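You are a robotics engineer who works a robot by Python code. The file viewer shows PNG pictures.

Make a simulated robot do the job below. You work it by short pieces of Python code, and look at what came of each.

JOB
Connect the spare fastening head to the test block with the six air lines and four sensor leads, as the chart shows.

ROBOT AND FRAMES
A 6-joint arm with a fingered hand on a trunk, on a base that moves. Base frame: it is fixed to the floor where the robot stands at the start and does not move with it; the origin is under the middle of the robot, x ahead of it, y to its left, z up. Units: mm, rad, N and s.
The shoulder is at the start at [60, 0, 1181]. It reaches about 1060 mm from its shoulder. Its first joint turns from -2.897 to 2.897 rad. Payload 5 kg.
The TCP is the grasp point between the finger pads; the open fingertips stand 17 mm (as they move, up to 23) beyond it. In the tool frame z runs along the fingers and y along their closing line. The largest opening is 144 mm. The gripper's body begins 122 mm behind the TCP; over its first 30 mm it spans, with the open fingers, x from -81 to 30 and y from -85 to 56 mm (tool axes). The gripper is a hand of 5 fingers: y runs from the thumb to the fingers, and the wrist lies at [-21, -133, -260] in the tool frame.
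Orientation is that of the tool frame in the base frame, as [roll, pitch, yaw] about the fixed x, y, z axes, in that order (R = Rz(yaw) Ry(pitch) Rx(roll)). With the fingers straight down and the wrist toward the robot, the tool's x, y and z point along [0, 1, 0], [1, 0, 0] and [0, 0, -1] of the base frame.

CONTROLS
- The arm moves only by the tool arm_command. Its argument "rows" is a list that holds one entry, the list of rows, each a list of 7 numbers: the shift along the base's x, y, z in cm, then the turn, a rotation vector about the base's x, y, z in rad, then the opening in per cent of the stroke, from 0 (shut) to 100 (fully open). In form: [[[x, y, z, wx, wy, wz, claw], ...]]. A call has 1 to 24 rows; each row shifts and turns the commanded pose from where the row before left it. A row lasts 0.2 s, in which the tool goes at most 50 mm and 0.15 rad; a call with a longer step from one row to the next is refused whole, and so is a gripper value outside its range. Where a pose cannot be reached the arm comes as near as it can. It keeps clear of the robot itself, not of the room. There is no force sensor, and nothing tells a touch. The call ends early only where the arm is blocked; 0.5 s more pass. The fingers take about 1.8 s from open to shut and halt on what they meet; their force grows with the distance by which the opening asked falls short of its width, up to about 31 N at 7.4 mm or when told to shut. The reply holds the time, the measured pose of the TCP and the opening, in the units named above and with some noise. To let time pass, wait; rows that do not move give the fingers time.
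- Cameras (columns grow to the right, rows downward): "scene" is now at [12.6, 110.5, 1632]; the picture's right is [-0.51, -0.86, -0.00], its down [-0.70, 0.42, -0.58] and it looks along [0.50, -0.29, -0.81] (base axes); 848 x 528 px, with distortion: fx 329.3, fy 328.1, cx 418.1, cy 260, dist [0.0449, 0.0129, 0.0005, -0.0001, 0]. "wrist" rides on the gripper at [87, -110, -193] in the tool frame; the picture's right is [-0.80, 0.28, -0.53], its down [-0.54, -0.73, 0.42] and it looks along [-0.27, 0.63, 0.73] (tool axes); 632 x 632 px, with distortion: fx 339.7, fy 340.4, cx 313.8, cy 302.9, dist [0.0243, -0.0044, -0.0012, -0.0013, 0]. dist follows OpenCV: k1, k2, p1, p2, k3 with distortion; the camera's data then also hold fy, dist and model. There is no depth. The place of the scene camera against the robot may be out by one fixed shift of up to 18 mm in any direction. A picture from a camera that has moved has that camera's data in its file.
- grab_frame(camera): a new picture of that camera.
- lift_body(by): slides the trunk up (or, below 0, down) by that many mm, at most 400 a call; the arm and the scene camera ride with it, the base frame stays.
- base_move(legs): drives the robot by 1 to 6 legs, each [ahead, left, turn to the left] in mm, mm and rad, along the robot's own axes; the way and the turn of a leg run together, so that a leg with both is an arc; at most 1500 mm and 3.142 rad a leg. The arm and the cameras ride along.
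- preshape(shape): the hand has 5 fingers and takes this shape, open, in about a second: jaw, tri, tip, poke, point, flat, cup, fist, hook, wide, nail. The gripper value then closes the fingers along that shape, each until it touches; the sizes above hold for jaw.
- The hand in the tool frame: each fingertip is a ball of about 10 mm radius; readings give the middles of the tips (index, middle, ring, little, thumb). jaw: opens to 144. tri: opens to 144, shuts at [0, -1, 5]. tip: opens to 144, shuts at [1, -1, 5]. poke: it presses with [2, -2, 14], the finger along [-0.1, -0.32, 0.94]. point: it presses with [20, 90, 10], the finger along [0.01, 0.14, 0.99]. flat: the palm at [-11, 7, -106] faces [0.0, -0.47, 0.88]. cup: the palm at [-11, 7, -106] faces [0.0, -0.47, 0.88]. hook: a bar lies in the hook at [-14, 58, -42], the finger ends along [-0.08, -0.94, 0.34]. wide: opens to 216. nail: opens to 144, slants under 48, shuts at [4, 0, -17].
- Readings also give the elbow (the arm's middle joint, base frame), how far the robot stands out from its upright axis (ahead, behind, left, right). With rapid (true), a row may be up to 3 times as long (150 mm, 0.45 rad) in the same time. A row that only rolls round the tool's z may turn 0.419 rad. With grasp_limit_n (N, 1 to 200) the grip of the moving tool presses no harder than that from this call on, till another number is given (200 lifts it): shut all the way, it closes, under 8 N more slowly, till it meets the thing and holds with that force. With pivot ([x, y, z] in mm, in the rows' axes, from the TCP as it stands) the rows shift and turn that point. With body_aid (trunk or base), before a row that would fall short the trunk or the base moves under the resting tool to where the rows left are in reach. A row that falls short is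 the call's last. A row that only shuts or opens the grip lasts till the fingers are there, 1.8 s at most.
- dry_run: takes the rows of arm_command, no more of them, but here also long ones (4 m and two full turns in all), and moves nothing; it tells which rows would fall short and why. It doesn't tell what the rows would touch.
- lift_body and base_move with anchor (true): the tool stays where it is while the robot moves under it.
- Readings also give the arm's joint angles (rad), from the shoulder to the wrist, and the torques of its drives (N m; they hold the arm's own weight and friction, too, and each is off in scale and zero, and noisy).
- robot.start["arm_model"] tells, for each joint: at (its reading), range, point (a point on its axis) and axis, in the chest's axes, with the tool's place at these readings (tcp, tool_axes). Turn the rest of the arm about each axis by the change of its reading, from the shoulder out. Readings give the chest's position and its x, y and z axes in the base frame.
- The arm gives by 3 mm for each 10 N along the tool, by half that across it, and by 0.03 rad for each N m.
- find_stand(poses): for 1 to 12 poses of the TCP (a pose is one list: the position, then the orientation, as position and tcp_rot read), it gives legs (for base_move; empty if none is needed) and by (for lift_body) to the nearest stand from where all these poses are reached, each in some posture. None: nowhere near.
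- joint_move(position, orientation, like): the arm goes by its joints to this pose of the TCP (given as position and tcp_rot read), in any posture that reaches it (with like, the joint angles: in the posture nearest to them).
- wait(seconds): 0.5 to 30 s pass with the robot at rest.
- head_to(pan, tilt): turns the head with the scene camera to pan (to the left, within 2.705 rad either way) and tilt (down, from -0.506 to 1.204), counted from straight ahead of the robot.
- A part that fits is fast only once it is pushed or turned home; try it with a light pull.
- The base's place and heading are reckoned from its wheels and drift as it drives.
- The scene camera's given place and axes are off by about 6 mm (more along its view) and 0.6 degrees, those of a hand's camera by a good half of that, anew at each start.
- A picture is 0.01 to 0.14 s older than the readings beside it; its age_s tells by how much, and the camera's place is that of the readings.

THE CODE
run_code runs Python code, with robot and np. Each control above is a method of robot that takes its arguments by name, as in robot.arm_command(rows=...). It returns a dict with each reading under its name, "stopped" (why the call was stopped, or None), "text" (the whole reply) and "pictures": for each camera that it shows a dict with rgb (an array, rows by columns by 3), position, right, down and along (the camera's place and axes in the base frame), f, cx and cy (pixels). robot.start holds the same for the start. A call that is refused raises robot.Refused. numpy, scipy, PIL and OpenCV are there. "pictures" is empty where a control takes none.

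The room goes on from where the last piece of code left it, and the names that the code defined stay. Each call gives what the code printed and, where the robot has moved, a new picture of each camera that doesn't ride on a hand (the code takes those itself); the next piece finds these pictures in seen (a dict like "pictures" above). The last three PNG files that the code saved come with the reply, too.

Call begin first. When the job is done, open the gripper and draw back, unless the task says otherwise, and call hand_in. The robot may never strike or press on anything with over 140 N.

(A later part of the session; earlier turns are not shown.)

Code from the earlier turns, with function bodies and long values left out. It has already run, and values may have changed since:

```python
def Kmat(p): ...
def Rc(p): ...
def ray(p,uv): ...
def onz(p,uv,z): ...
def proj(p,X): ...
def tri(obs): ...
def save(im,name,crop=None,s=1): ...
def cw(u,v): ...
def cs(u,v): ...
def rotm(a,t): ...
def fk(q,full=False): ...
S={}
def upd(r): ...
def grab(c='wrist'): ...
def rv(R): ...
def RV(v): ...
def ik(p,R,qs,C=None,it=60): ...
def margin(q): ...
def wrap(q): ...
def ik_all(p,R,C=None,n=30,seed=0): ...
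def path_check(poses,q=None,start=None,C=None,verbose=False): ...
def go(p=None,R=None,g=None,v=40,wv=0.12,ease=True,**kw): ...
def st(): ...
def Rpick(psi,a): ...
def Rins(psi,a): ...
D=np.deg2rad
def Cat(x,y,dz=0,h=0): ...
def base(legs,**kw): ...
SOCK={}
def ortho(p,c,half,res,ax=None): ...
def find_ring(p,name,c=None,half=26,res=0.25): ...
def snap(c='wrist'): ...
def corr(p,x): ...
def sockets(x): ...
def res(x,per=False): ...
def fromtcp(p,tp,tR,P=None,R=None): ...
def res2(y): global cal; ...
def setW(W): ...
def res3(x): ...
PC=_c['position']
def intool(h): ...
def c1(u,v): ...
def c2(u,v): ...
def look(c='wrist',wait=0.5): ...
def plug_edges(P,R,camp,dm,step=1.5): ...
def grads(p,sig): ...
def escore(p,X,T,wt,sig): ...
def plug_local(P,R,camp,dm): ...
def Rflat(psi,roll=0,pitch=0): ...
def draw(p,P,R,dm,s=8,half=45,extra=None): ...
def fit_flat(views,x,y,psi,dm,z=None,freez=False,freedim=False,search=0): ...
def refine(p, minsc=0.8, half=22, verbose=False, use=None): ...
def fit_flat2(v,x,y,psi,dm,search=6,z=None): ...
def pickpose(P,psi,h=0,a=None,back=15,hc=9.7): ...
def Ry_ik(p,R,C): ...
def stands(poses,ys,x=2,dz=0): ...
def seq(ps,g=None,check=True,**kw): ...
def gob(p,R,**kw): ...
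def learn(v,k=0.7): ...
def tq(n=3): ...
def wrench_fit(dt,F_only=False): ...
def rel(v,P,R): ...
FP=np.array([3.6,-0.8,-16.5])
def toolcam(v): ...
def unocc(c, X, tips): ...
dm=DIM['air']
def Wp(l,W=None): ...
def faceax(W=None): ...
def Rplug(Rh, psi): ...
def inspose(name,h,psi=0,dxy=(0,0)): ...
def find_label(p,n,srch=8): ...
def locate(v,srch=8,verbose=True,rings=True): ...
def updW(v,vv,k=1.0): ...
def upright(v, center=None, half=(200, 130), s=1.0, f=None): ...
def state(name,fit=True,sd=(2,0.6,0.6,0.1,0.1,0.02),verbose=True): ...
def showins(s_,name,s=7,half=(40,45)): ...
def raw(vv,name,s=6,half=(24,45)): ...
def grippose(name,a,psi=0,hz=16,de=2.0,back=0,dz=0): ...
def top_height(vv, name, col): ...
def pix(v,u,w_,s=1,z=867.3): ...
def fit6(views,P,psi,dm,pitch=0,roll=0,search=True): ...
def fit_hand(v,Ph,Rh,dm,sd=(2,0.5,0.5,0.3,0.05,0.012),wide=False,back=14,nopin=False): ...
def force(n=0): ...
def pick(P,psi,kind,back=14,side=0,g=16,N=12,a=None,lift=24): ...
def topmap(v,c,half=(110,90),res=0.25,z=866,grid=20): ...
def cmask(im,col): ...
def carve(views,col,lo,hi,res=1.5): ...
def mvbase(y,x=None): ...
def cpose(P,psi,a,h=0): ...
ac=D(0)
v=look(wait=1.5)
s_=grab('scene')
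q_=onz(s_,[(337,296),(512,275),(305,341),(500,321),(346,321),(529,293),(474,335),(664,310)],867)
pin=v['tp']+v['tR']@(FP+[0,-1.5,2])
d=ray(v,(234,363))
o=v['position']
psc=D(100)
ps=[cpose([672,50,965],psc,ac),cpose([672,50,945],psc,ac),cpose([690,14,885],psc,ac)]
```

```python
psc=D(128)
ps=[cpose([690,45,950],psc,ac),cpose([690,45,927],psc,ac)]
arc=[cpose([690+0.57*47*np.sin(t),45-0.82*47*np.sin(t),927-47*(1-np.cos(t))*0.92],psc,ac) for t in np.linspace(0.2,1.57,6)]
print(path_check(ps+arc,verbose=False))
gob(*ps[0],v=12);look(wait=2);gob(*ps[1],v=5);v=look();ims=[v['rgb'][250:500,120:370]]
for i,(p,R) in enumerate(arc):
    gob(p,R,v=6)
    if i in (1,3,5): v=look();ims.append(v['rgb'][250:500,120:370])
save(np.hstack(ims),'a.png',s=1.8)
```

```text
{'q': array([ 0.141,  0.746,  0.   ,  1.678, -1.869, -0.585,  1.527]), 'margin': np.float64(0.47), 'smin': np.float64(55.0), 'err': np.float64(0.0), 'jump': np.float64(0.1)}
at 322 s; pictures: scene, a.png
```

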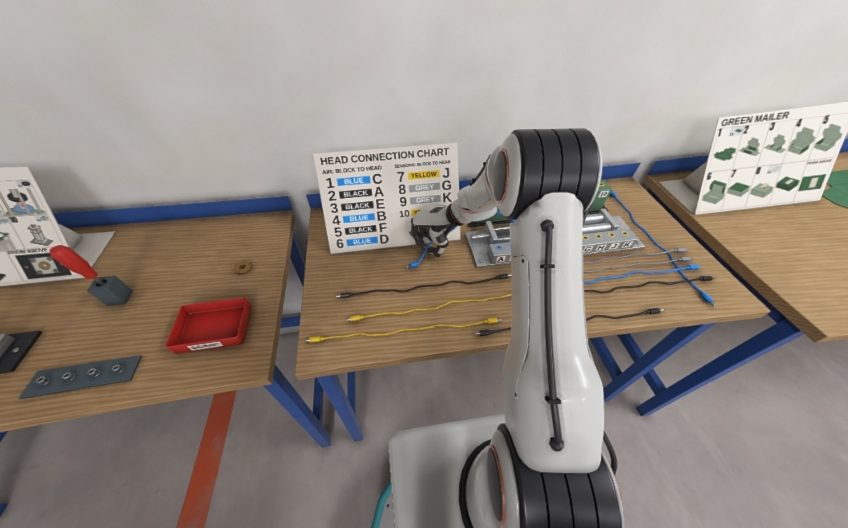

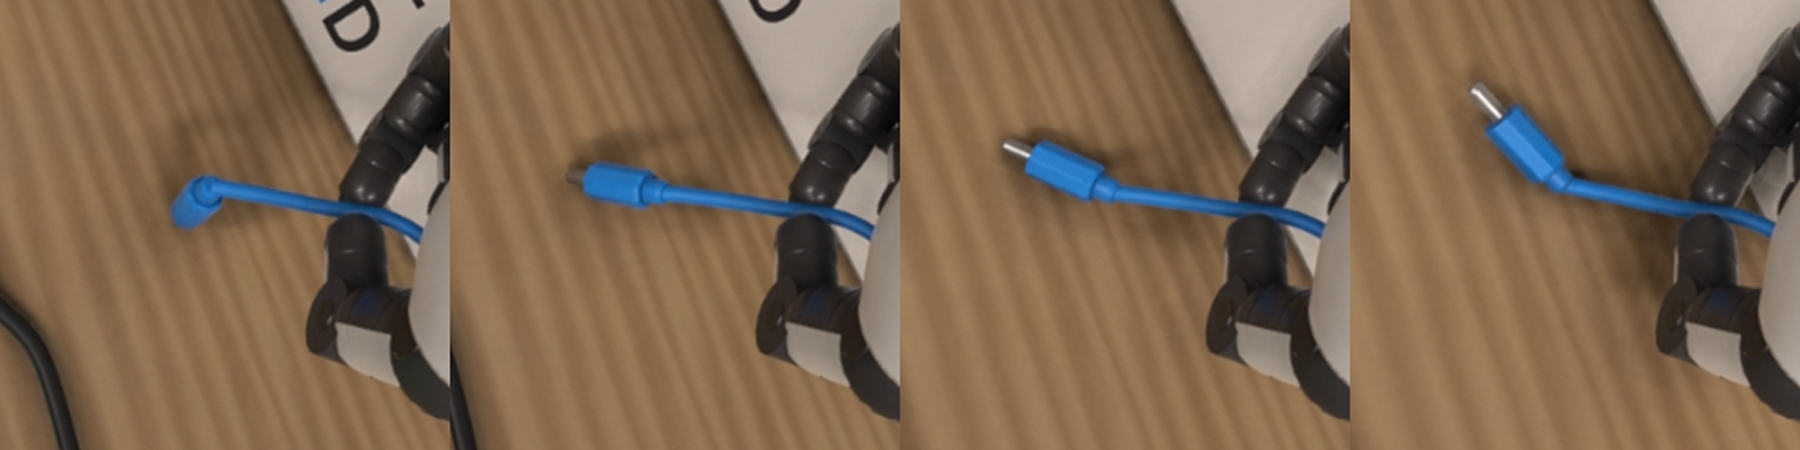

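```python
go(g=18,grasp_limit_n=5)
p,R=arc[-1];gob(p+[0,0,25],R,v=6);gob(p+[-15,10,50],R,v=12);v=look();learn(v)
save(topmap(v,[680,40]),'a.png')
```

```text
at 328 s; pictures: scene, a.png
```

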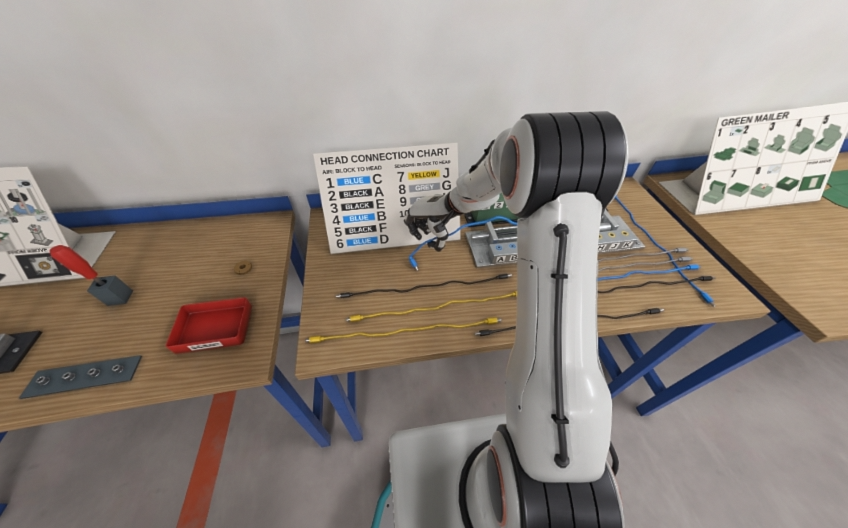

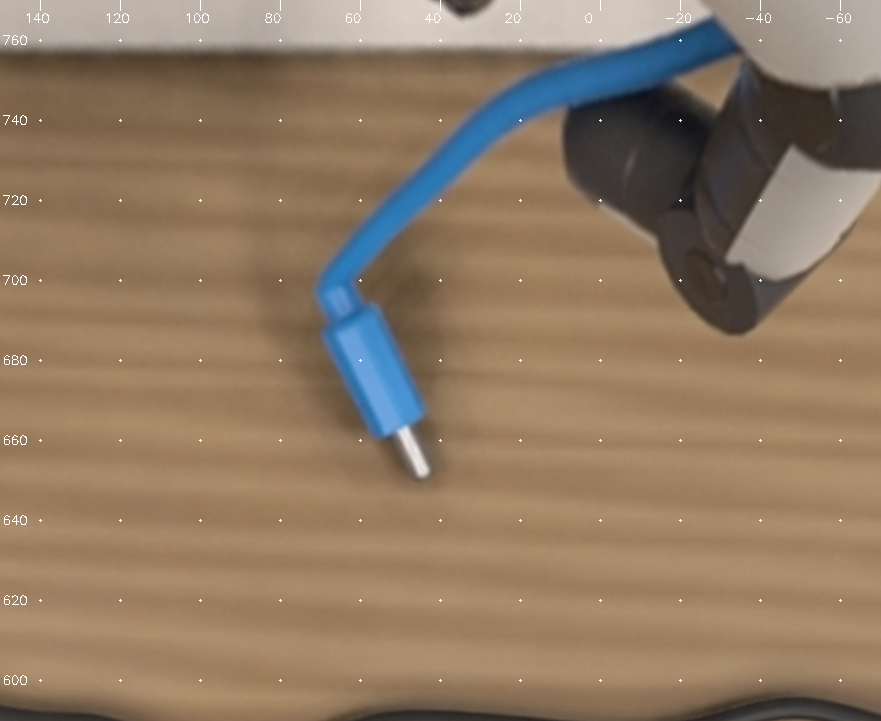

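```python
th=np.array([-np.sin(psc),np.cos(psc),0])
p1=p+[-15,10,38];gob(p1,R,v=6);gob(p1+th*6,R,g=31,v=4);gob(p1+th*18,R,v=5);v=look();i0=topmap(v,[690,30],res=0.35)
gob(p1+th*18+[0,0,45],R,v=10);v=look();save(np.hstack([i0,topmap(v,[690,30],res=0.35)]),'a.png')
```

```text
at 335 s; pictures: scene, a.png
```

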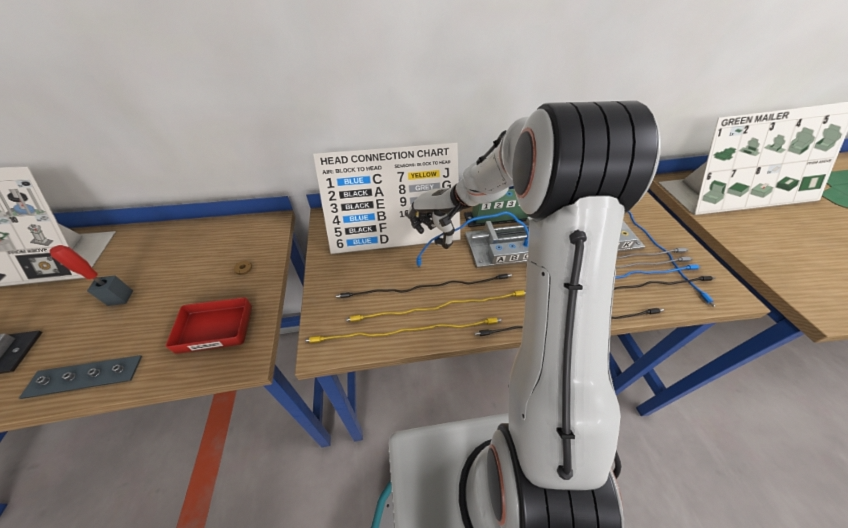

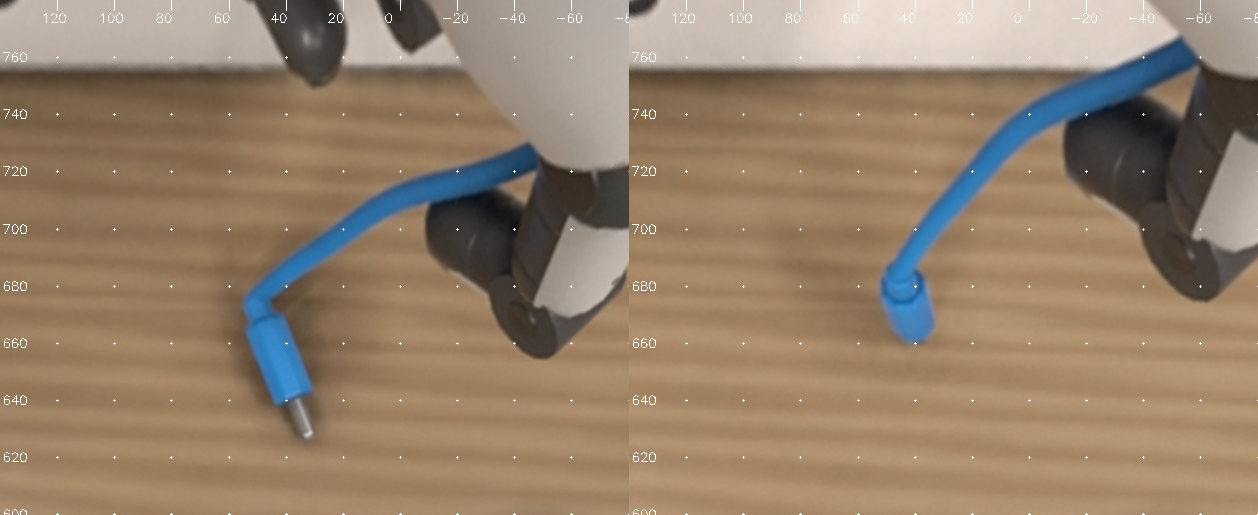

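```python
cur=S['pc']+S['b']+S['Rc']@FP;print(cur)
gob(*cpose(cur+th*22-[0,0,2],psc,ac),g=0,v=3,grasp_limit_n=6);go(g=0);v=look();print(v['width'],v['tips'][0],v['tips'][4]);ims=[v['rgb'][250:500,120:370]]
psc=D(120)
print(path_check([cpose([664,52,950],psc,ac),cpose([676,28,886],psc,ac)]))
gob(*cpose([664,52,955],psc,ac),v=8);v=look(wait=2);ims.append(v['rgb'][250:500,120:370])
save(np.hstack(ims),'a.png',s=2.5)
```

```text
[687.605   5.403 968.791]
0.0 [  5.4   4.8 -15.3] [  2.3  -8.8 -17.2]
{'q': array([ 0.088,  0.629,  0.   ,  1.893, -1.64 , -0.418,  1.351]), 'margin': np.float64(0.62), 'smin': np.float64(42.7), 'err': np.float64(0.0), 'jump': np.float64(0.11)}
at 348 s; pictures: scene, a.png
```

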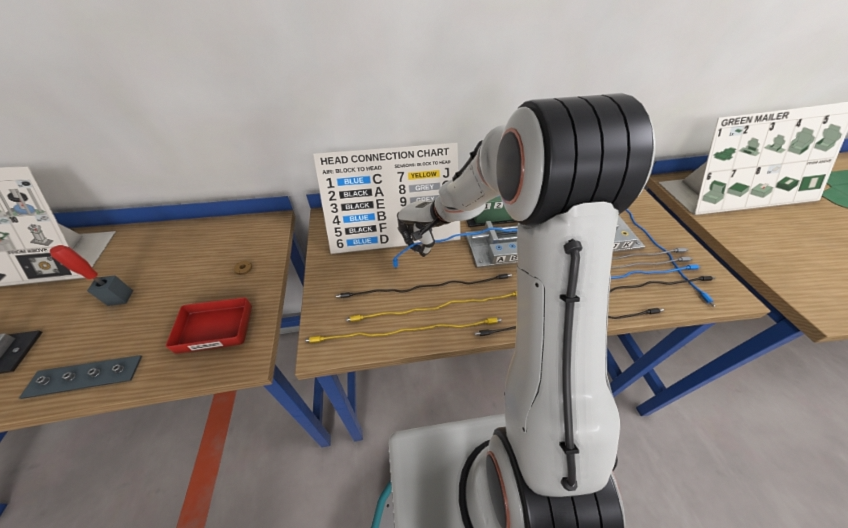

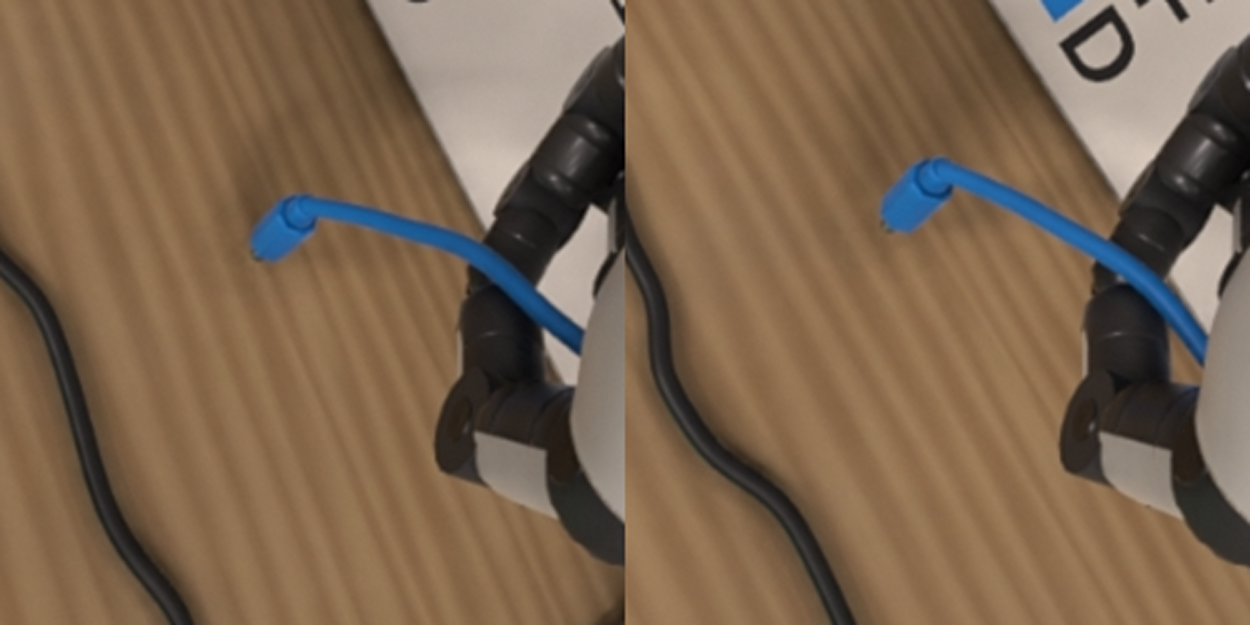

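```python
ims=[]
for q_ in ([666,46,942],[672,36,934],[676,29,920],[678,26,904],[678,26,890]):
    gob(*cpose(q_,psc,ac),v=5);v=look();ims.append(v['rgb'][220:470,120:370])
save(np.hstack(ims),'a.png',s=1.5)
```

```text
at 362 s; pictures: scene, a.png
```

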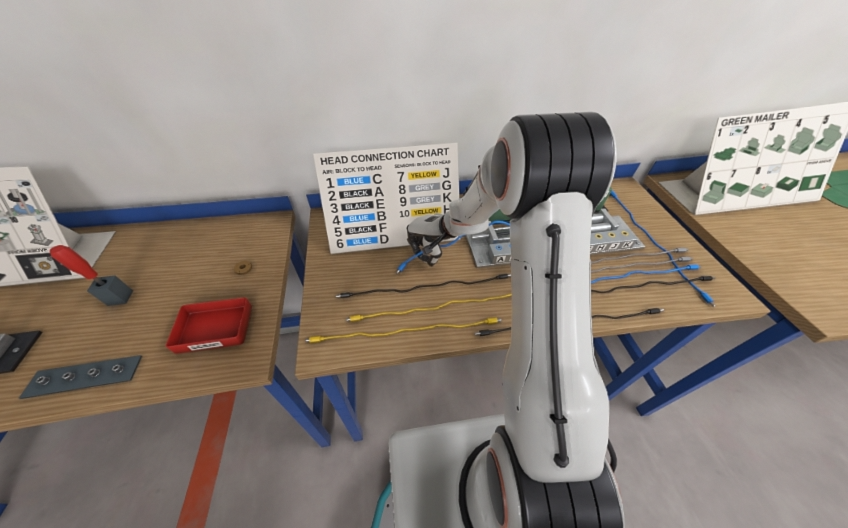

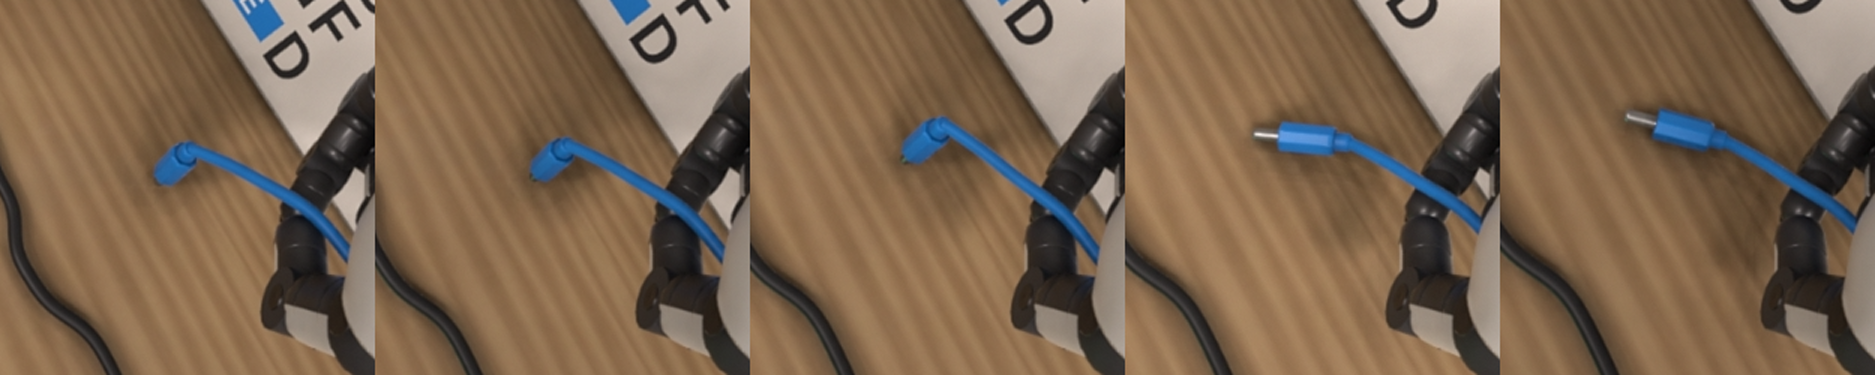

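```python
gob(*cpose([678,26,881],psc,ac),v=5);go(g=31);v=look();ims=[v['rgb'][220:470,120:370]]
for z in (900,925,960):
    gob(*cpose([678,26,z],psc,ac),v=6);v=look();ims.append(v['rgb'][220:470,120:370])
save(np.hstack(ims),'w.png',s=1.5);save(topmap(v,[660,60],res=0.3),'a.png')
```

```text
at 374 s; pictures: scene, w.png, a.png
```

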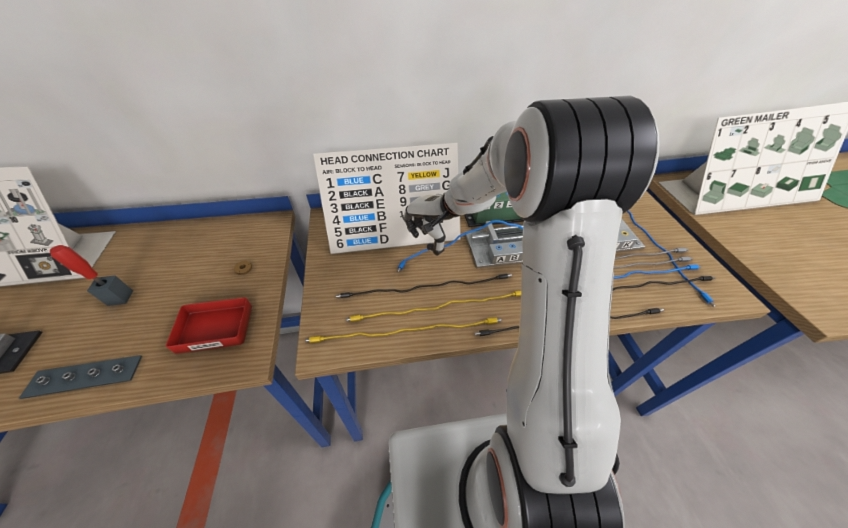

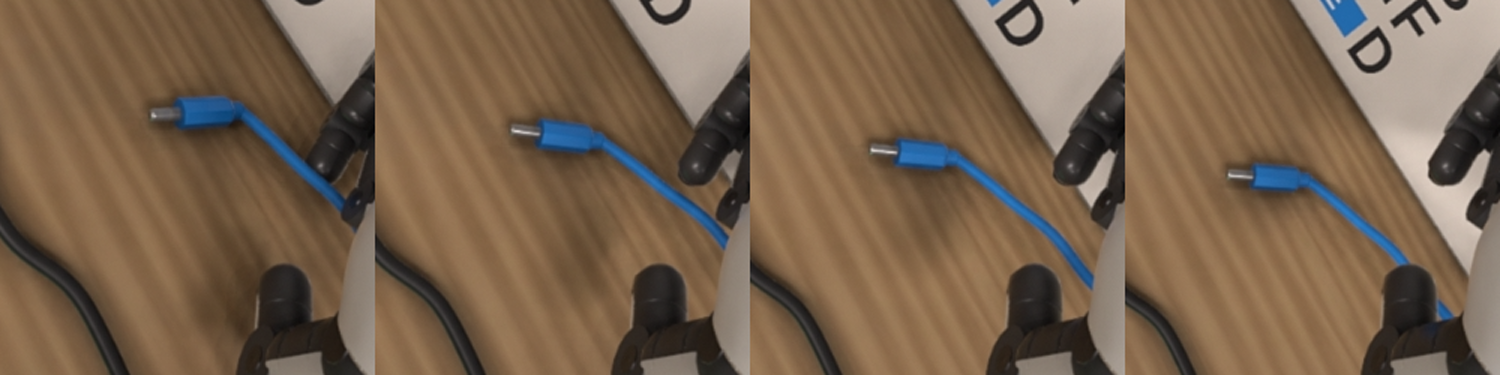

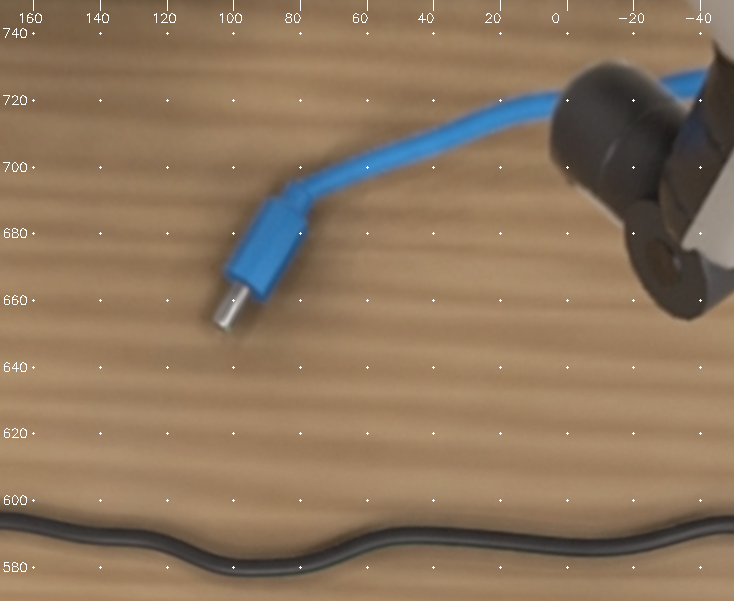

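```python
Pb,psb,sc=fit_flat2(v,664,96,D(150),dm,search=4);print(Pb,np.rad2deg(psb),sc)
Pt=np.array([650,230,867.])
go(g=16)
for a in (24,31):
    pp=lambda h:pickpose(Pt,D(125),h,a=D(a),back=0)
    seq([pp(90),pp(40)],v=25);gob(*pp(22),v=8);v=look();learn(v,0.8);S['t0']=tq(2)
    for h in (16,12,9,6,4,2,0.5,-1):
        gob(*pp(h),v=5);v=look();F=force();print(a,h,v['tp']-pp(h)[0],F,v['tips'][[0,4]].ravel())
        if F[2]>2.5: print(v['tips'][1:4].ravel());break
    gob(*pp(40),v=10)
```

```text
[663.988  96.854 867.3  ] 147.7698790970562 121.53943312025918
24 16 [0.227 0.526 0.598] [-0.074 -0.231  0.247] [  3.9  21.9 -15.9   3.4 -22.6 -18.2]
24 12 [-0.118  0.831  0.237] [ 0.288 -0.079  0.104] [  3.9  21.9 -15.9   3.4 -22.6 -18.2]
24 9 [ 0.244  0.719 -0.806] [ 0.435  0.103 -0.221] [  3.9  21.9 -15.9   3.4 -22.6 -18.2]
24 6 [ 0.388  0.151 -0.395] [ 0.71   0.323 -0.715] [  3.9  21.9 -15.9   3.4 -22.6 -18.2]
24 4 [ 0.454  1.148 -1.38 ] [ 0.768  0.145 -0.427] [  3.9  21.9 -15.9   3.4 -22.6 -18.2]
24 2 [-0.211  0.574 -0.653] [ 1.1    0.385 -0.639] [  3.9  21.9 -15.9   3.4 -22.6 -18.2]
24 0.5 [0.764 0.384 0.342] [-0.636  0.22   2.447] [  3.9  21.9 -15.9   4.7 -23.  -18.8]
24 -1 [1.264 0.404 2.273] [-0.592  1.712  5.004] [  2.5  21.1 -16.2   3.4 -22.8 -17.7]
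[-12.3  -5.8 -67.5 -34.1  -9.8 -77.  -51.1 -11.6 -87.4]
31 16 [ 1.152  1.036 -1.071] [-0.061 -0.605  0.675] [  2.6  21.9 -16.2   3.2 -23.2 -16.9]
31 12 [ 0.093 -0.926 -0.889] [ 0.354 -0.044 -0.097] [  2.6  21.9 -16.2   3.2 -23.2 -16.9]
31 9 [-0.534  0.328 -0.589] [ 0.723  0.831 -0.918] [  2.6  21.9 -16.2   3.2 -23.2 -16.9]
31 6 [-0.681 -0.001 -1.236] [ 0.602 -0.038 -0.352] [  2.6  21.9 -16.2   3.2 -23.2 -16.9]
31 4 [-0.492 -0.772 -0.152] [ 0.836  0.257 -0.378] [  2.6  21.9 -16.2   3.2 -23.2 -16.9]
31 2 [ 0.043  0.541 -0.315] [ 0.946  0.798 -1.163] [  2.6  21.9 -16.2   3.2 -23.2 -16.9]
31 0.5 [-0.022  0.291  0.777] [ 0.255 -0.012  2.178] [  3.6  22.3 -15.8   2.7 -23.1 -17.5]
31 -1 [-0.274  0.357  1.639] [-0.327  1.722  4.296] [  2.1  22.  -15.4   2.7 -23.1 -17.5]
[-12.3  -5.8 -67.5 -34.1  -9.8 -77.  -51.1 -11.6 -87.4]
at 407 s; pictures: scene
```

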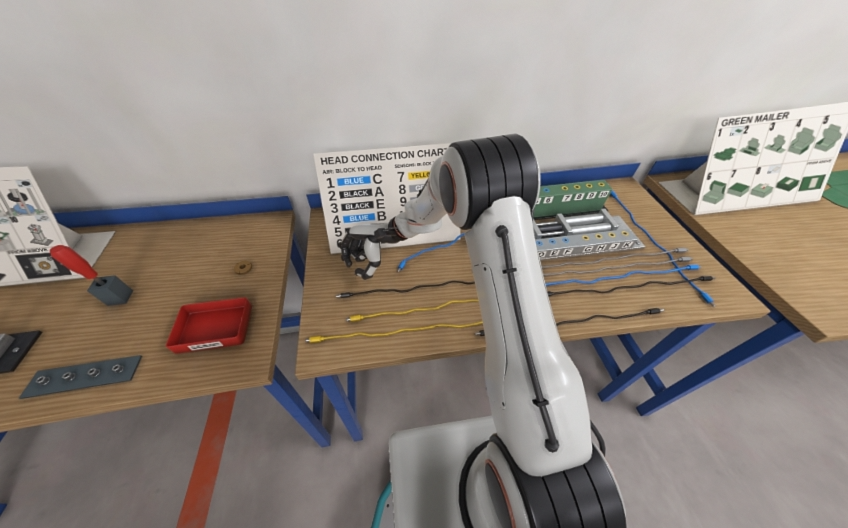

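```python
a=40
pp=lambda h:pickpose(Pt,D(125),h,a=D(a),back=0)
seq([pp(45)],v=25);gob(*pp(27),v=8);v=look();learn(v,0.8);S['t0']=tq(2)
for h in (21,17,13,10,7,4,2,0.5,-1):
    gob(*pp(h),v=5);v=look();F=force();print(a,h,v['tp']-pp(h)[0],F)
    if F[2]>2: print(v['tips'].ravel());break
gob(*pp(70),v=15)
a0=D(27)
seq([pickpose(Pb,psb,80,back=15)],v=25)
print(pick(Pb,psb,'air',back=14))
```

```text
40 21 [-0.786  1.188 -0.753] [ 0.023  0.36  -0.173]
40 17 [-0.823  0.919 -1.078] [ 0.273 -0.328  0.264]
40 13 [ 0.342  0.013 -0.645] [ 0.209  0.595 -0.397]
40 10 [-0.261 -0.181 -0.089] [0.46  0.468 0.079]
40 7 [ 0.731 -0.409 -0.544] [-0.691 -1.133  3.169]
[  2.1  22.  -15.4 -12.3  -5.8 -67.5 -34.1  -9.8 -77.  -51.4 -12.1 -88.3   2.7 -23.1 -17.5]
 h 8 [ 0.157  0.693 -0.749] [ 0.545 -0.08  -0.141]
 h 4 [-0.56   1.195 -0.038] [-0.975 -0.262  1.173]
 h 2 [-0.402 -1.011  0.01 ] [-0.459 -0.155  0.214]
 h 0.7 [0.206 1.038 0.319] [-0.457 -0.624  1.757]
 h -0.6 [0.501 0.384 2.13 ] [-2.316 -1.5    5.861]
 shut 10.5 [  5.2  13.3 -15.6] [  3.8 -18.4 -18.8] [-0.649 -0.584  2.519]
 table fit [ 0.049 -0.925 -0.002  0.706  0.004 -0.921] 127 [14.764 -1.456 -6.497] [0.891 0.013 0.453]
 lifted 8.3 [  5.   13.  -15.8] [  2.5 -16.6 -17.8] [-0.158  0.147 -0.092 -4.883  0.509  0.225] 111
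True
at 433 s; pictures: scene, a.png
```

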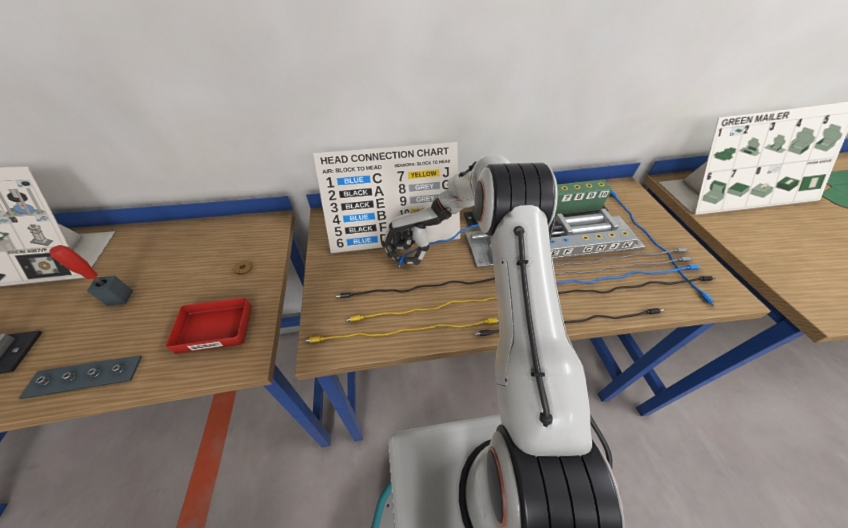

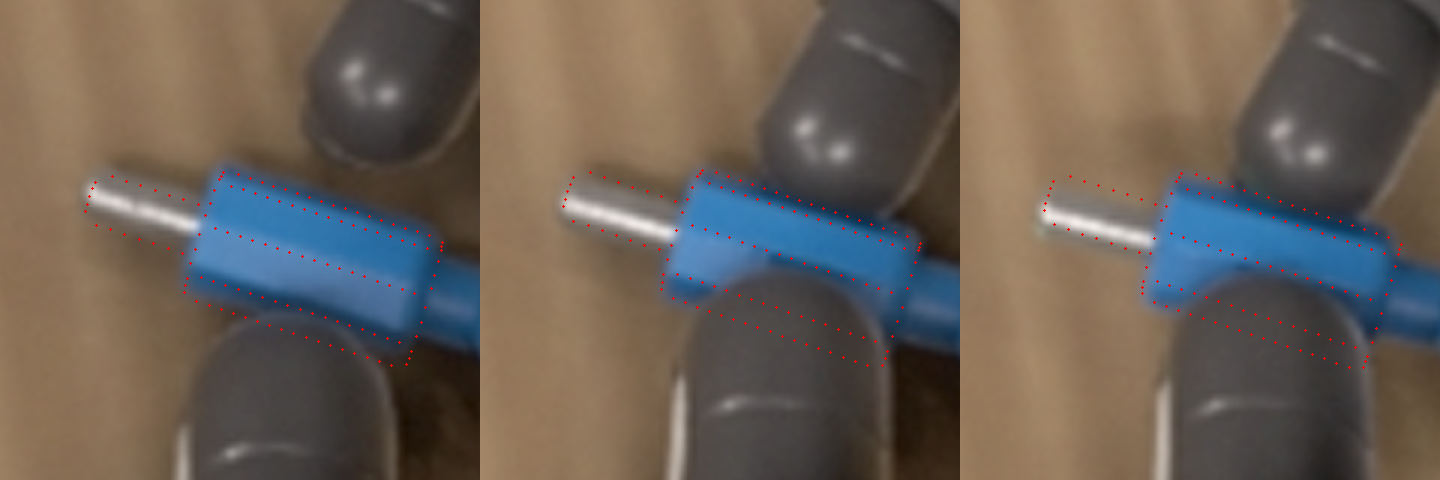

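```python
def pinchpose(P,R): return np.array(P,float)-R@FP,R
def slerp(R1,R2,t): return RV(rv(R2@R1.T)*t)@R1
psi1=D(-20)
pe,Re=inspose('1',50,psi1);R0=S['Rc'].copy()
ps=[pinchpose([672,50,960],R0),pinchpose([690,-60,1030],slerp(R0,Re,0.5)),pinchpose([760,-160,1050],Re),(pe,Re)]
print(path_check(ps+[inspose('1',-20,psi1)],verbose=True));print([p+R@PC for p,R in ps+[inspose('1',-14,psi1)]])
```

```text
[ 0.177  0.894  0.     1.29  -1.895 -1.474  2.146] 0.86 90.8 0.0
[ 0.282  0.446  0.     1.776 -1.904 -0.889  1.169] 0.79 90.5 0.0
[ 0.409  0.497  0.     1.938 -0.941 -0.902 -0.335] 0.63 85.3 0.0
[ 0.431  0.73   0.     1.566 -1.111 -0.869 -0.146] 1.0 80.7 0.0
[ 0.431  0.858  0.     1.546 -0.992 -0.904 -0.285] 1.02 84.3 0.0
{'q': array([ 0.431,  0.858,  0.   ,  1.546, -0.992, -0.904, -0.285]), 'margin': np.float64(0.63), 'smin': np.float64(72.4), 'err': np.float64(0.0), 'jump': np.float64(0.21)}
[array([ 615.292,  -47.489, 1162.225]), array([ 512.944, -106.052, 1171.935]), array([ 531.751, -198.23 , 1057.464]), array([ 616.721, -249.683, 1046.279]), array([ 616.721, -249.683,  982.279])]
at 433 s; pictures: none, as the robot has not moved
```

```python
ims=[]
for k in range(4):
    seq(ps[k:k+1],v=20,wv=0.08);v=look();print(v['width'],v['tips'][[0,4]].ravel())
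    if k in(1,2): ims.append(grab('scene')['rgb'][120:330,330:630])
save(np.hstack(ims),'b.png',s=2.5)
vv=locate(v,12)
P,R,t,sc=fit_hand(v,S['Ph0'],S['Rh0'],dm,wide=True);print(t,sc)
save(draw(toolcam(v),P,R,dm,s=6),'a.png');save(upright(v,s=1.7,half=(280,200))[0],'w.png')
```

```text
8.3 [  5.   13.  -15.8   2.5 -16.6 -17.8]
5.7 [  5.   11.7 -15.8   3.8 -16.2 -17.9]
5.7 [  5.   11.7 -15.8   3.8 -16.2 -17.9]
5.1 [  5.   11.7 -15.8   3.8 -16.2 -17.9]
 loc 1 r1 2 r2 3 r3 r4 [ 0.605 -6.68  -0.244  0.32  -0.54   0.278] res 0.06
[ 0.666  0.857 -0.685 12.3   -4.426 -0.358] 153.02808624069291
at 445 s; pictures: scene, b.png, a.png, w.png
```

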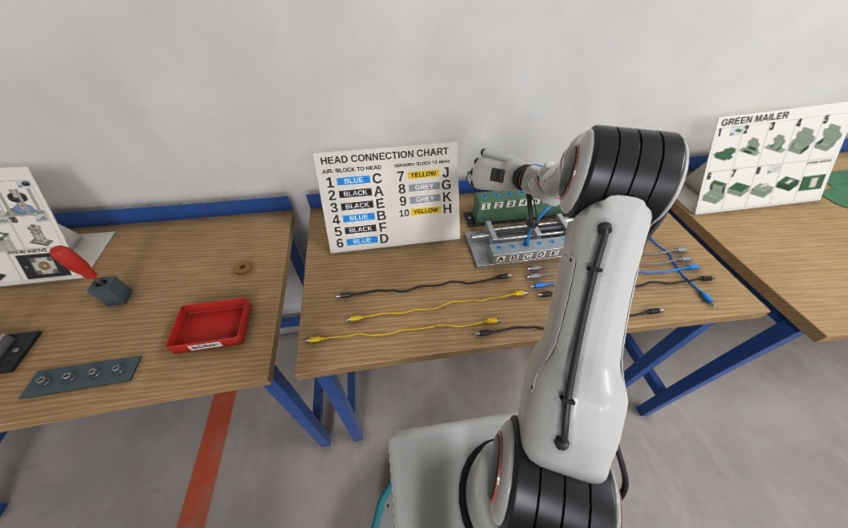

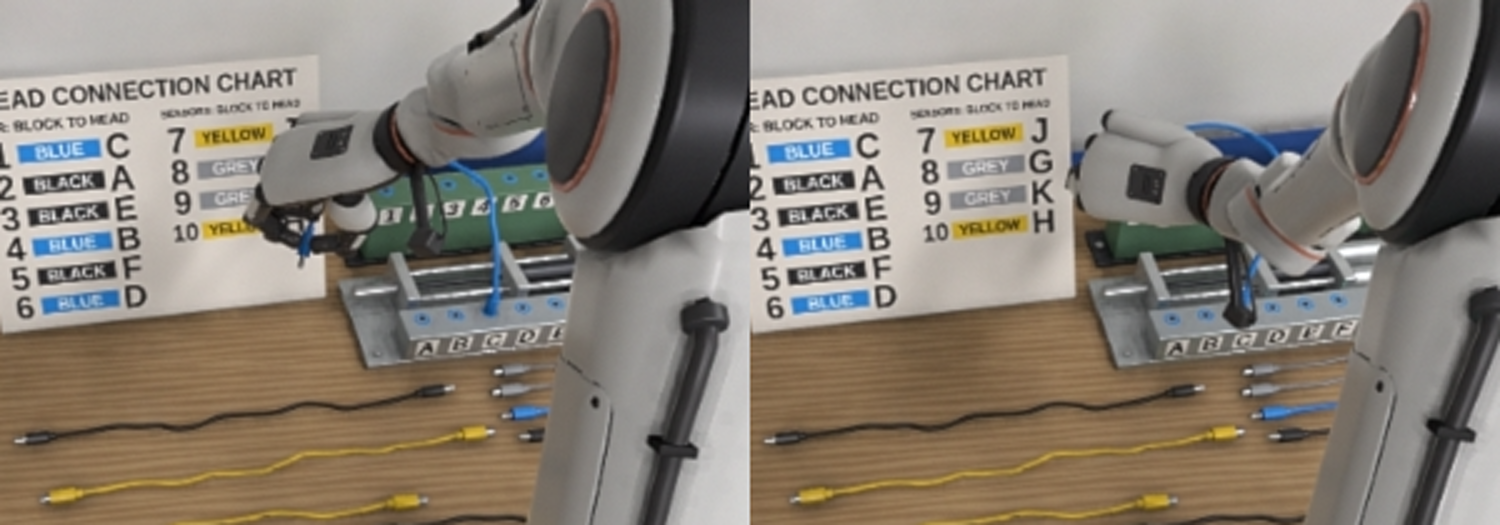

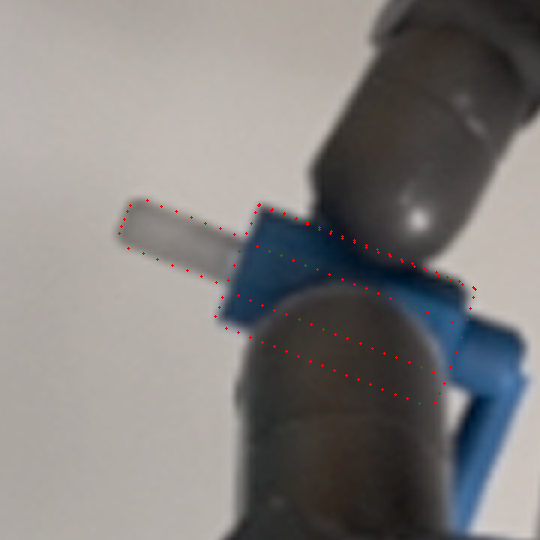

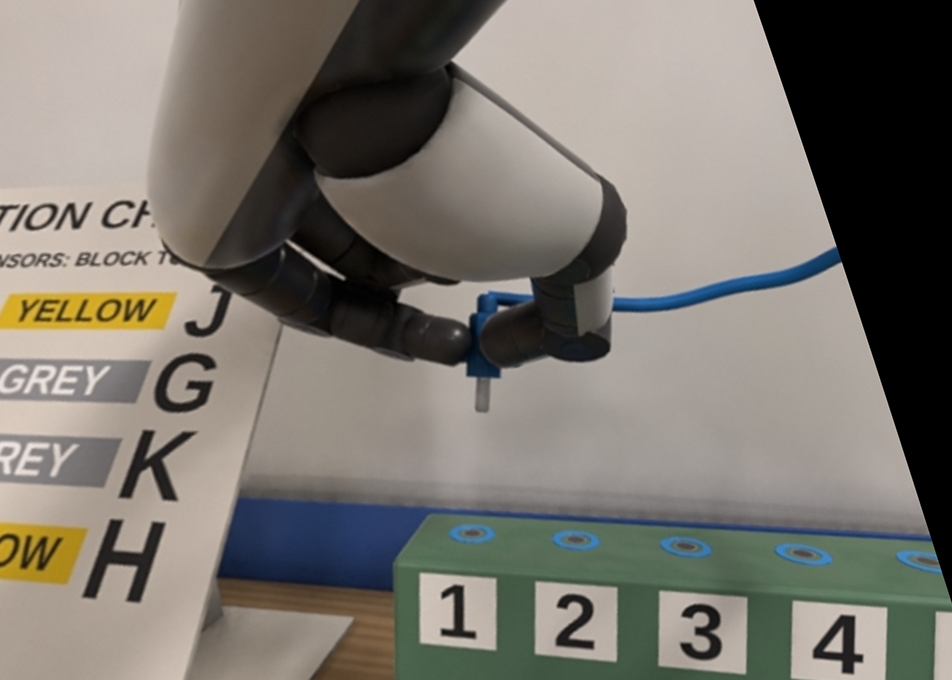

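```python
def state(name,fit=True,verbose=True,wide=False):
    v=look();vv=locate(v,4,False) or v;dm=S['dm']
    if fit: P,R,t,sc=fit_hand(v,S['Ph0'],S['Rh0'],dm,wide=wide)
    else: P,R,t,sc=S['Ph'],S['Rh'],np.zeros(6),0
    tip=vv['tp']+vv['tR']@(P+dm['Lp']*R[:,0])-SOCK[name];ax=vv['tR']@R[:,0]
    F=force() if S.get('t0') is not None else np.zeros(3)
    if verbose: print('tip',tip.round(1),'tilt',np.rad2deg(ax[:2]).round(1),*(['fit',t.round(1),round(sc)] if fit else []),'F',F.round(1),'w',v['width'])
    return dict(v=vv,P=P,R=R,tip=tip,ax=ax,F=F,t=t,sc=sc)
def align(name,psi,hs=(25,8,3),srch=12):
    v=look();vv=locate(v,srch);updW(v,vv);vv=locate(v,4,False);learn(vv,1);S['t0']=None;ims=[]
    S['Ph'],S['Rh'],t,sc=fit_hand(v,S['Ph0'],S['Rh0'],S['dm'],wide=True);print('fit',t.round(1),round(sc))
    for h in hs:
        gob(*inspose(name,h,psi),v=15 if h>20 else 6);s_=state(name,wide=True);learn(s_['v'],0.9);S['Ph'],S['Rh']=s_['P'],s_['R'];ims.append(showins(s_,name,s=5))
    S['dxy']=np.zeros(2);S['h']=hs[-1];return ims
def enter(name,psi,hs=(1,-1,-2.5,-4,-5.5)):
    S['t0']=tq(3);ims=[]
    for h in hs:
        gob(*inspose(name,h,psi,S['dxy']),v=4);S['h']=h;print(h,S['dxy'].round(1),end=' ');s_=state(name,fit=False);ims.append(raw(s_['v'],name,s=5,half=(20,45)))
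        Fx=s_['F'][:2]
        if np.linalg.norm(Fx)>1.5: S['dxy']=S['dxy']+np.clip(0.25*Fx,-0.8,0.8)
        if s_['F'][2]>7.5: break
    return ims
ims=align('1',psi1);ims2=enter('1',psi1);save(np.hstack(ims[1:]+ims2),'a.png')
```

```text
loc 1 r1 2 r2 3 r3 r4 [ 0.627 -6.645 -0.269  0.34  -0.424  0.24 ] res 0.05
fit [ 0.7  0.8 -0.7 12.4 -4.5 -0.3] 151
tip [-0.3 -1.  23.7] tilt [-0.1 -0.2] fit [ 0.7  0.9 -0.7 12.4 -4.5 -0.3] 159 F [0. 0. 0.] w 5.1
tip [0.5 0.4 8.7] tilt [-0.2 -0.2] fit [ 0.7  0.9 -0.7 12.5 -4.5 -0.3] 159 F [0. 0. 0.] w 5.1
tip [ 0.2 -0.3  3.3] tilt [0.4 0.3] fit [ 0.7  0.9 -0.7 12.3 -4.4 -0.4] 166 F [0. 0. 0.] w 5.1
1 [0. 0.] tip [-0.1  0.2  1.1] tilt [-0.2 -0.1] F [-0.2 -0.1 -0.2] w 5.1
-1 [0. 0.] tip [ 0.1  0.9 -0.6] tilt [-0.2 -0.1] F [ 0.5 -0.5  0.3] w 5.1
-2.5 [0. 0.] tip [ 0.   0.7 -1.6] tilt [-0.3 -0.1] F [-0.4 -0.7  0.9] w 5.1
-4 [0. 0.] tip [-0.   0.6 -3.4] tilt [-0.2 -0.1] F [-0.8 -0.2  2.2] w 5.2
-5.5 [0. 0.] tip [-0.2  0.2 -4.5] tilt [-0.2 -0.1] F [-0.8 -0.7  3.5] w 5.1
at 457 s; pictures: scene, a.png
```

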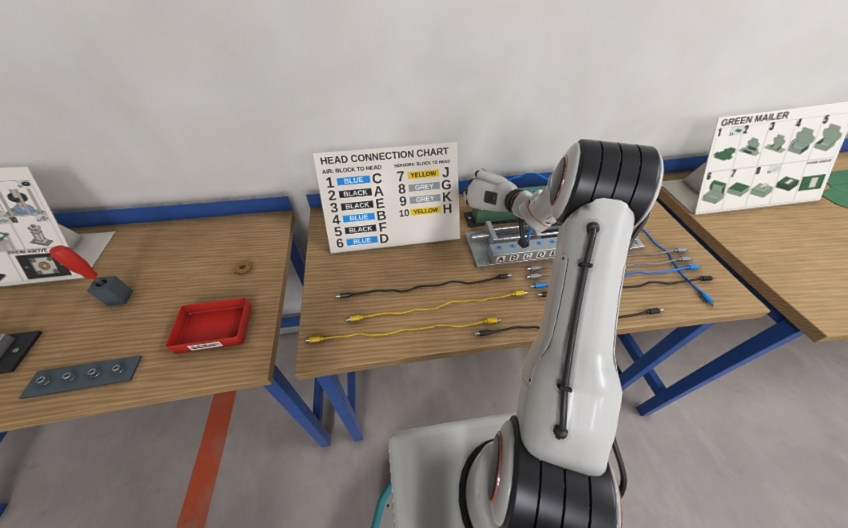

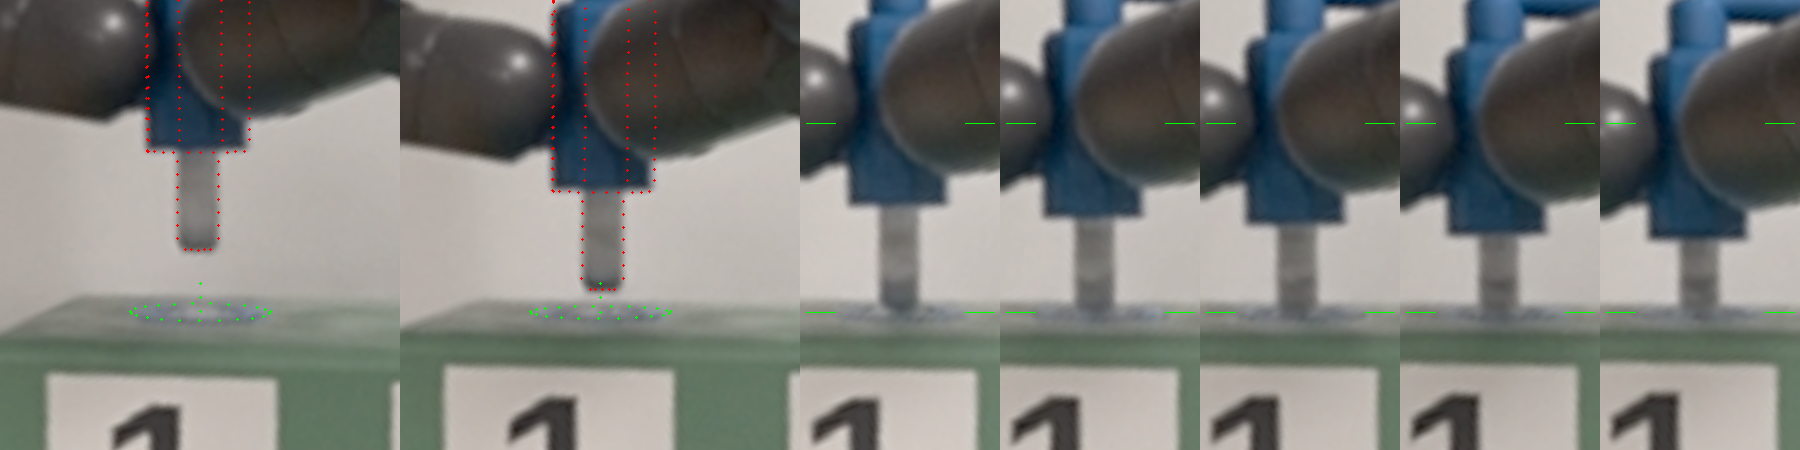

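```python
def push(name,psi,N=31,Fmax=23,step=2.2,extra=5.0):
    ims=[];Lp=S['dm']['Lp']
    if N: go(g=0,grasp_limit_n=N)
    for k in range(12):
        S['h']-=step;gob(*inspose(name,S['h'],psi,S['dxy']),v=4);print(round(S['h'],1),S['dxy'].round(1),end=' ');s_=state(name,fit=False);ims.append(raw(s_['v'],name,s=5,half=(18,45)))
        Fx=s_['F'][:2]
        if np.linalg.norm(Fx)>2.5 and s_['F'][2]<12: S['dxy']=S['dxy']+np.clip(0.15*Fx,-0.5,0.5)
        if (s_['F'][2]>Fmax and s_['tip'][2]<-Lp-1.5) or s_['tip'][2]<-Lp-extra or s_['F'][2]>32: break
    S['Fz']=s_['F'][2];return ims
ims=push('1',psi1);save(np.hstack(ims[-10:]),'a.png')
```

```text
-7.7 [0. 0.] tip [-0.4 -0.2 -6.9] tilt [-0.2 -0.1] F [-0.3 -2.1  3.4] w 3.7
-9.9 [0. 0.] tip [-0.4 -0.1 -7.9] tilt [-0.2 -0.1] F [-2.1 -2.4  6.4] w 3.7
-12.1 [-0.3 -0.4] tip [-0.4 -0.3 -8.1] tilt [-0.1 -0.1] F [-1.1 -0.6  8.9] w 3.7
-14.3 [-0.3 -0.4] tip [-0.3 -0.3 -8.9] tilt [-0.  -0.2] F [-1.7 -0.3 11.3] w 3.7
-16.5 [-0.3 -0.4] tip [-0.3 -0.5 -9.8] tilt [ 0.  -0.2] F [-1.8  0.2 14.3] w 3.8
-18.7 [-0.3 -0.4] tip [ -0.5  -0.5 -11.2] tilt [ 0.1 -0.2] F [-1.9  0.2 16. ] w 3.7
-20.9 [-0.3 -0.4] tip [ -0.6  -0.6 -15.2] tilt [ 0.1 -0.2] F [-1.5  0.  14.1] w 3.8
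-23.1 [-0.3 -0.4] tip [ -0.6  -0.6 -15.3] tilt [ 0.1 -0.2] F [-0.8  0.8 16.5] w 4.1
-25.3 [-0.3 -0.4] tip [ -0.9  -0.4 -16.1] tilt [ 0.2 -0.1] F [-3.  -1.1 19.1] w 3.7
-27.5 [-0.3 -0.4] tip [ -1.1  -0.3 -17. ] tilt [ 0.2 -0.1] F [-3.8 -1.6 20.7] w 3.2
-29.7 [-0.3 -0.4] tip [ -1.   -0.4 -17.6] tilt [ 0.3 -0.1] F [-5.6 -1.3 23.3] w 3.3
at 468 s; pictures: scene, a.png
```

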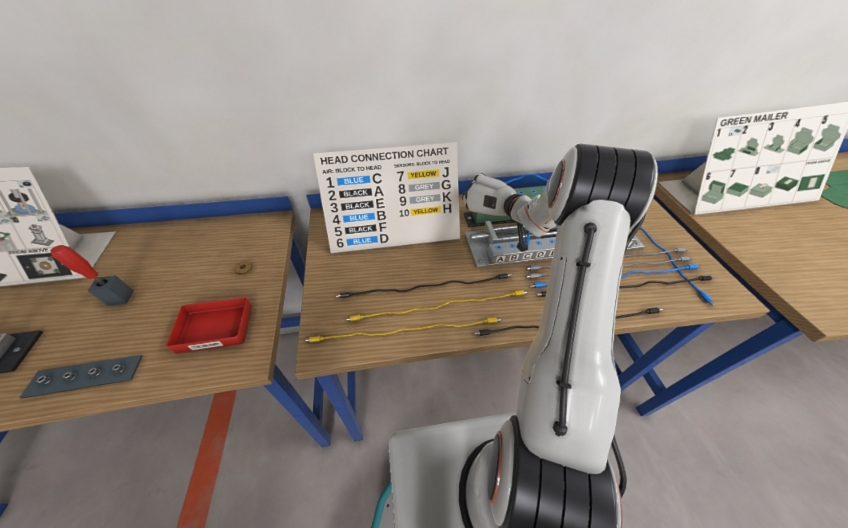

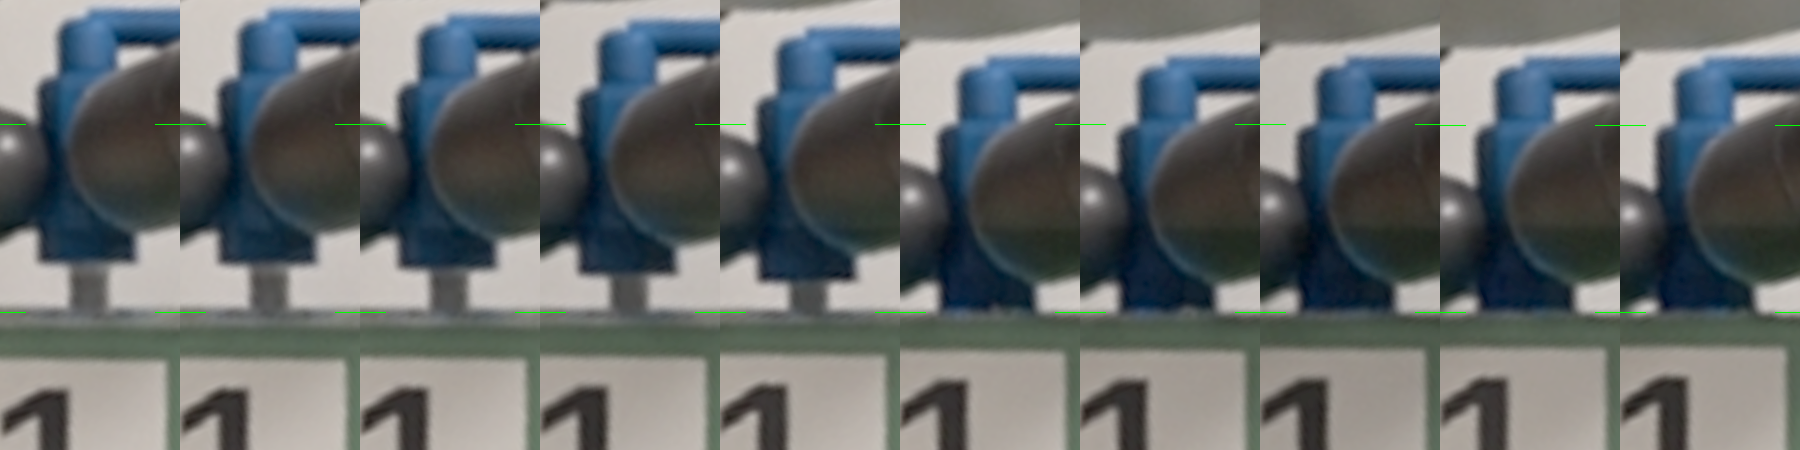

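```python
def release(name,psi,back=35,pull=True):
    F=S['Fz'];k=3.0
    for i in range(8):
        tgt=-2.0 if pull else 1.5
        S['h']+=min(max((F-tgt)/k*0.9,0.8),6);gob(*inspose(name,S['h'],psi,S['dxy']),v=4);upd(robot.wait(seconds=0.5));F=force()[2];print(' unload',round(S['h'],1),round(F,1),end=';')
        if F<tgt+1.2: break
    i0=raw(locate(look(wait=0),4,False),name,s=5,half=(18,45))
    go(g=16,grasp_limit_n=5);e=np.array([np.cos(psi),np.sin(psi),0])
    p,R=inspose(name,-S['dm']['Lp'],psi,S['dxy']);gob(p,R,v=4);gob(p-e*back+[0,0,2],R,v=8);v=look();vv=locate(v,4,False) or v
    print();return [i0,raw(vv,name,s=5,half=(18,45))],vv
ims,vv=release('1',psi1)
save(np.hstack(ims),'a.png')
p,R=S['pc'].copy(),S['Rc'].copy();e=np.array([np.cos(psi1),np.sin(psi1),0]);go(p-e*60+[0,30,40],R,v=15);go(p-e*200+[0,60,90],R,v=25)
v=look();save(upright(v,[760,-330,960],s=1.7,half=(280,200))[0],'w.png')
```

```text
unload -23.7 13.5; unload -19.0 5.0; unload -16.9 2.9; unload -15.5 -1.3;
at 482 s; pictures: scene, a.png, w.png
```

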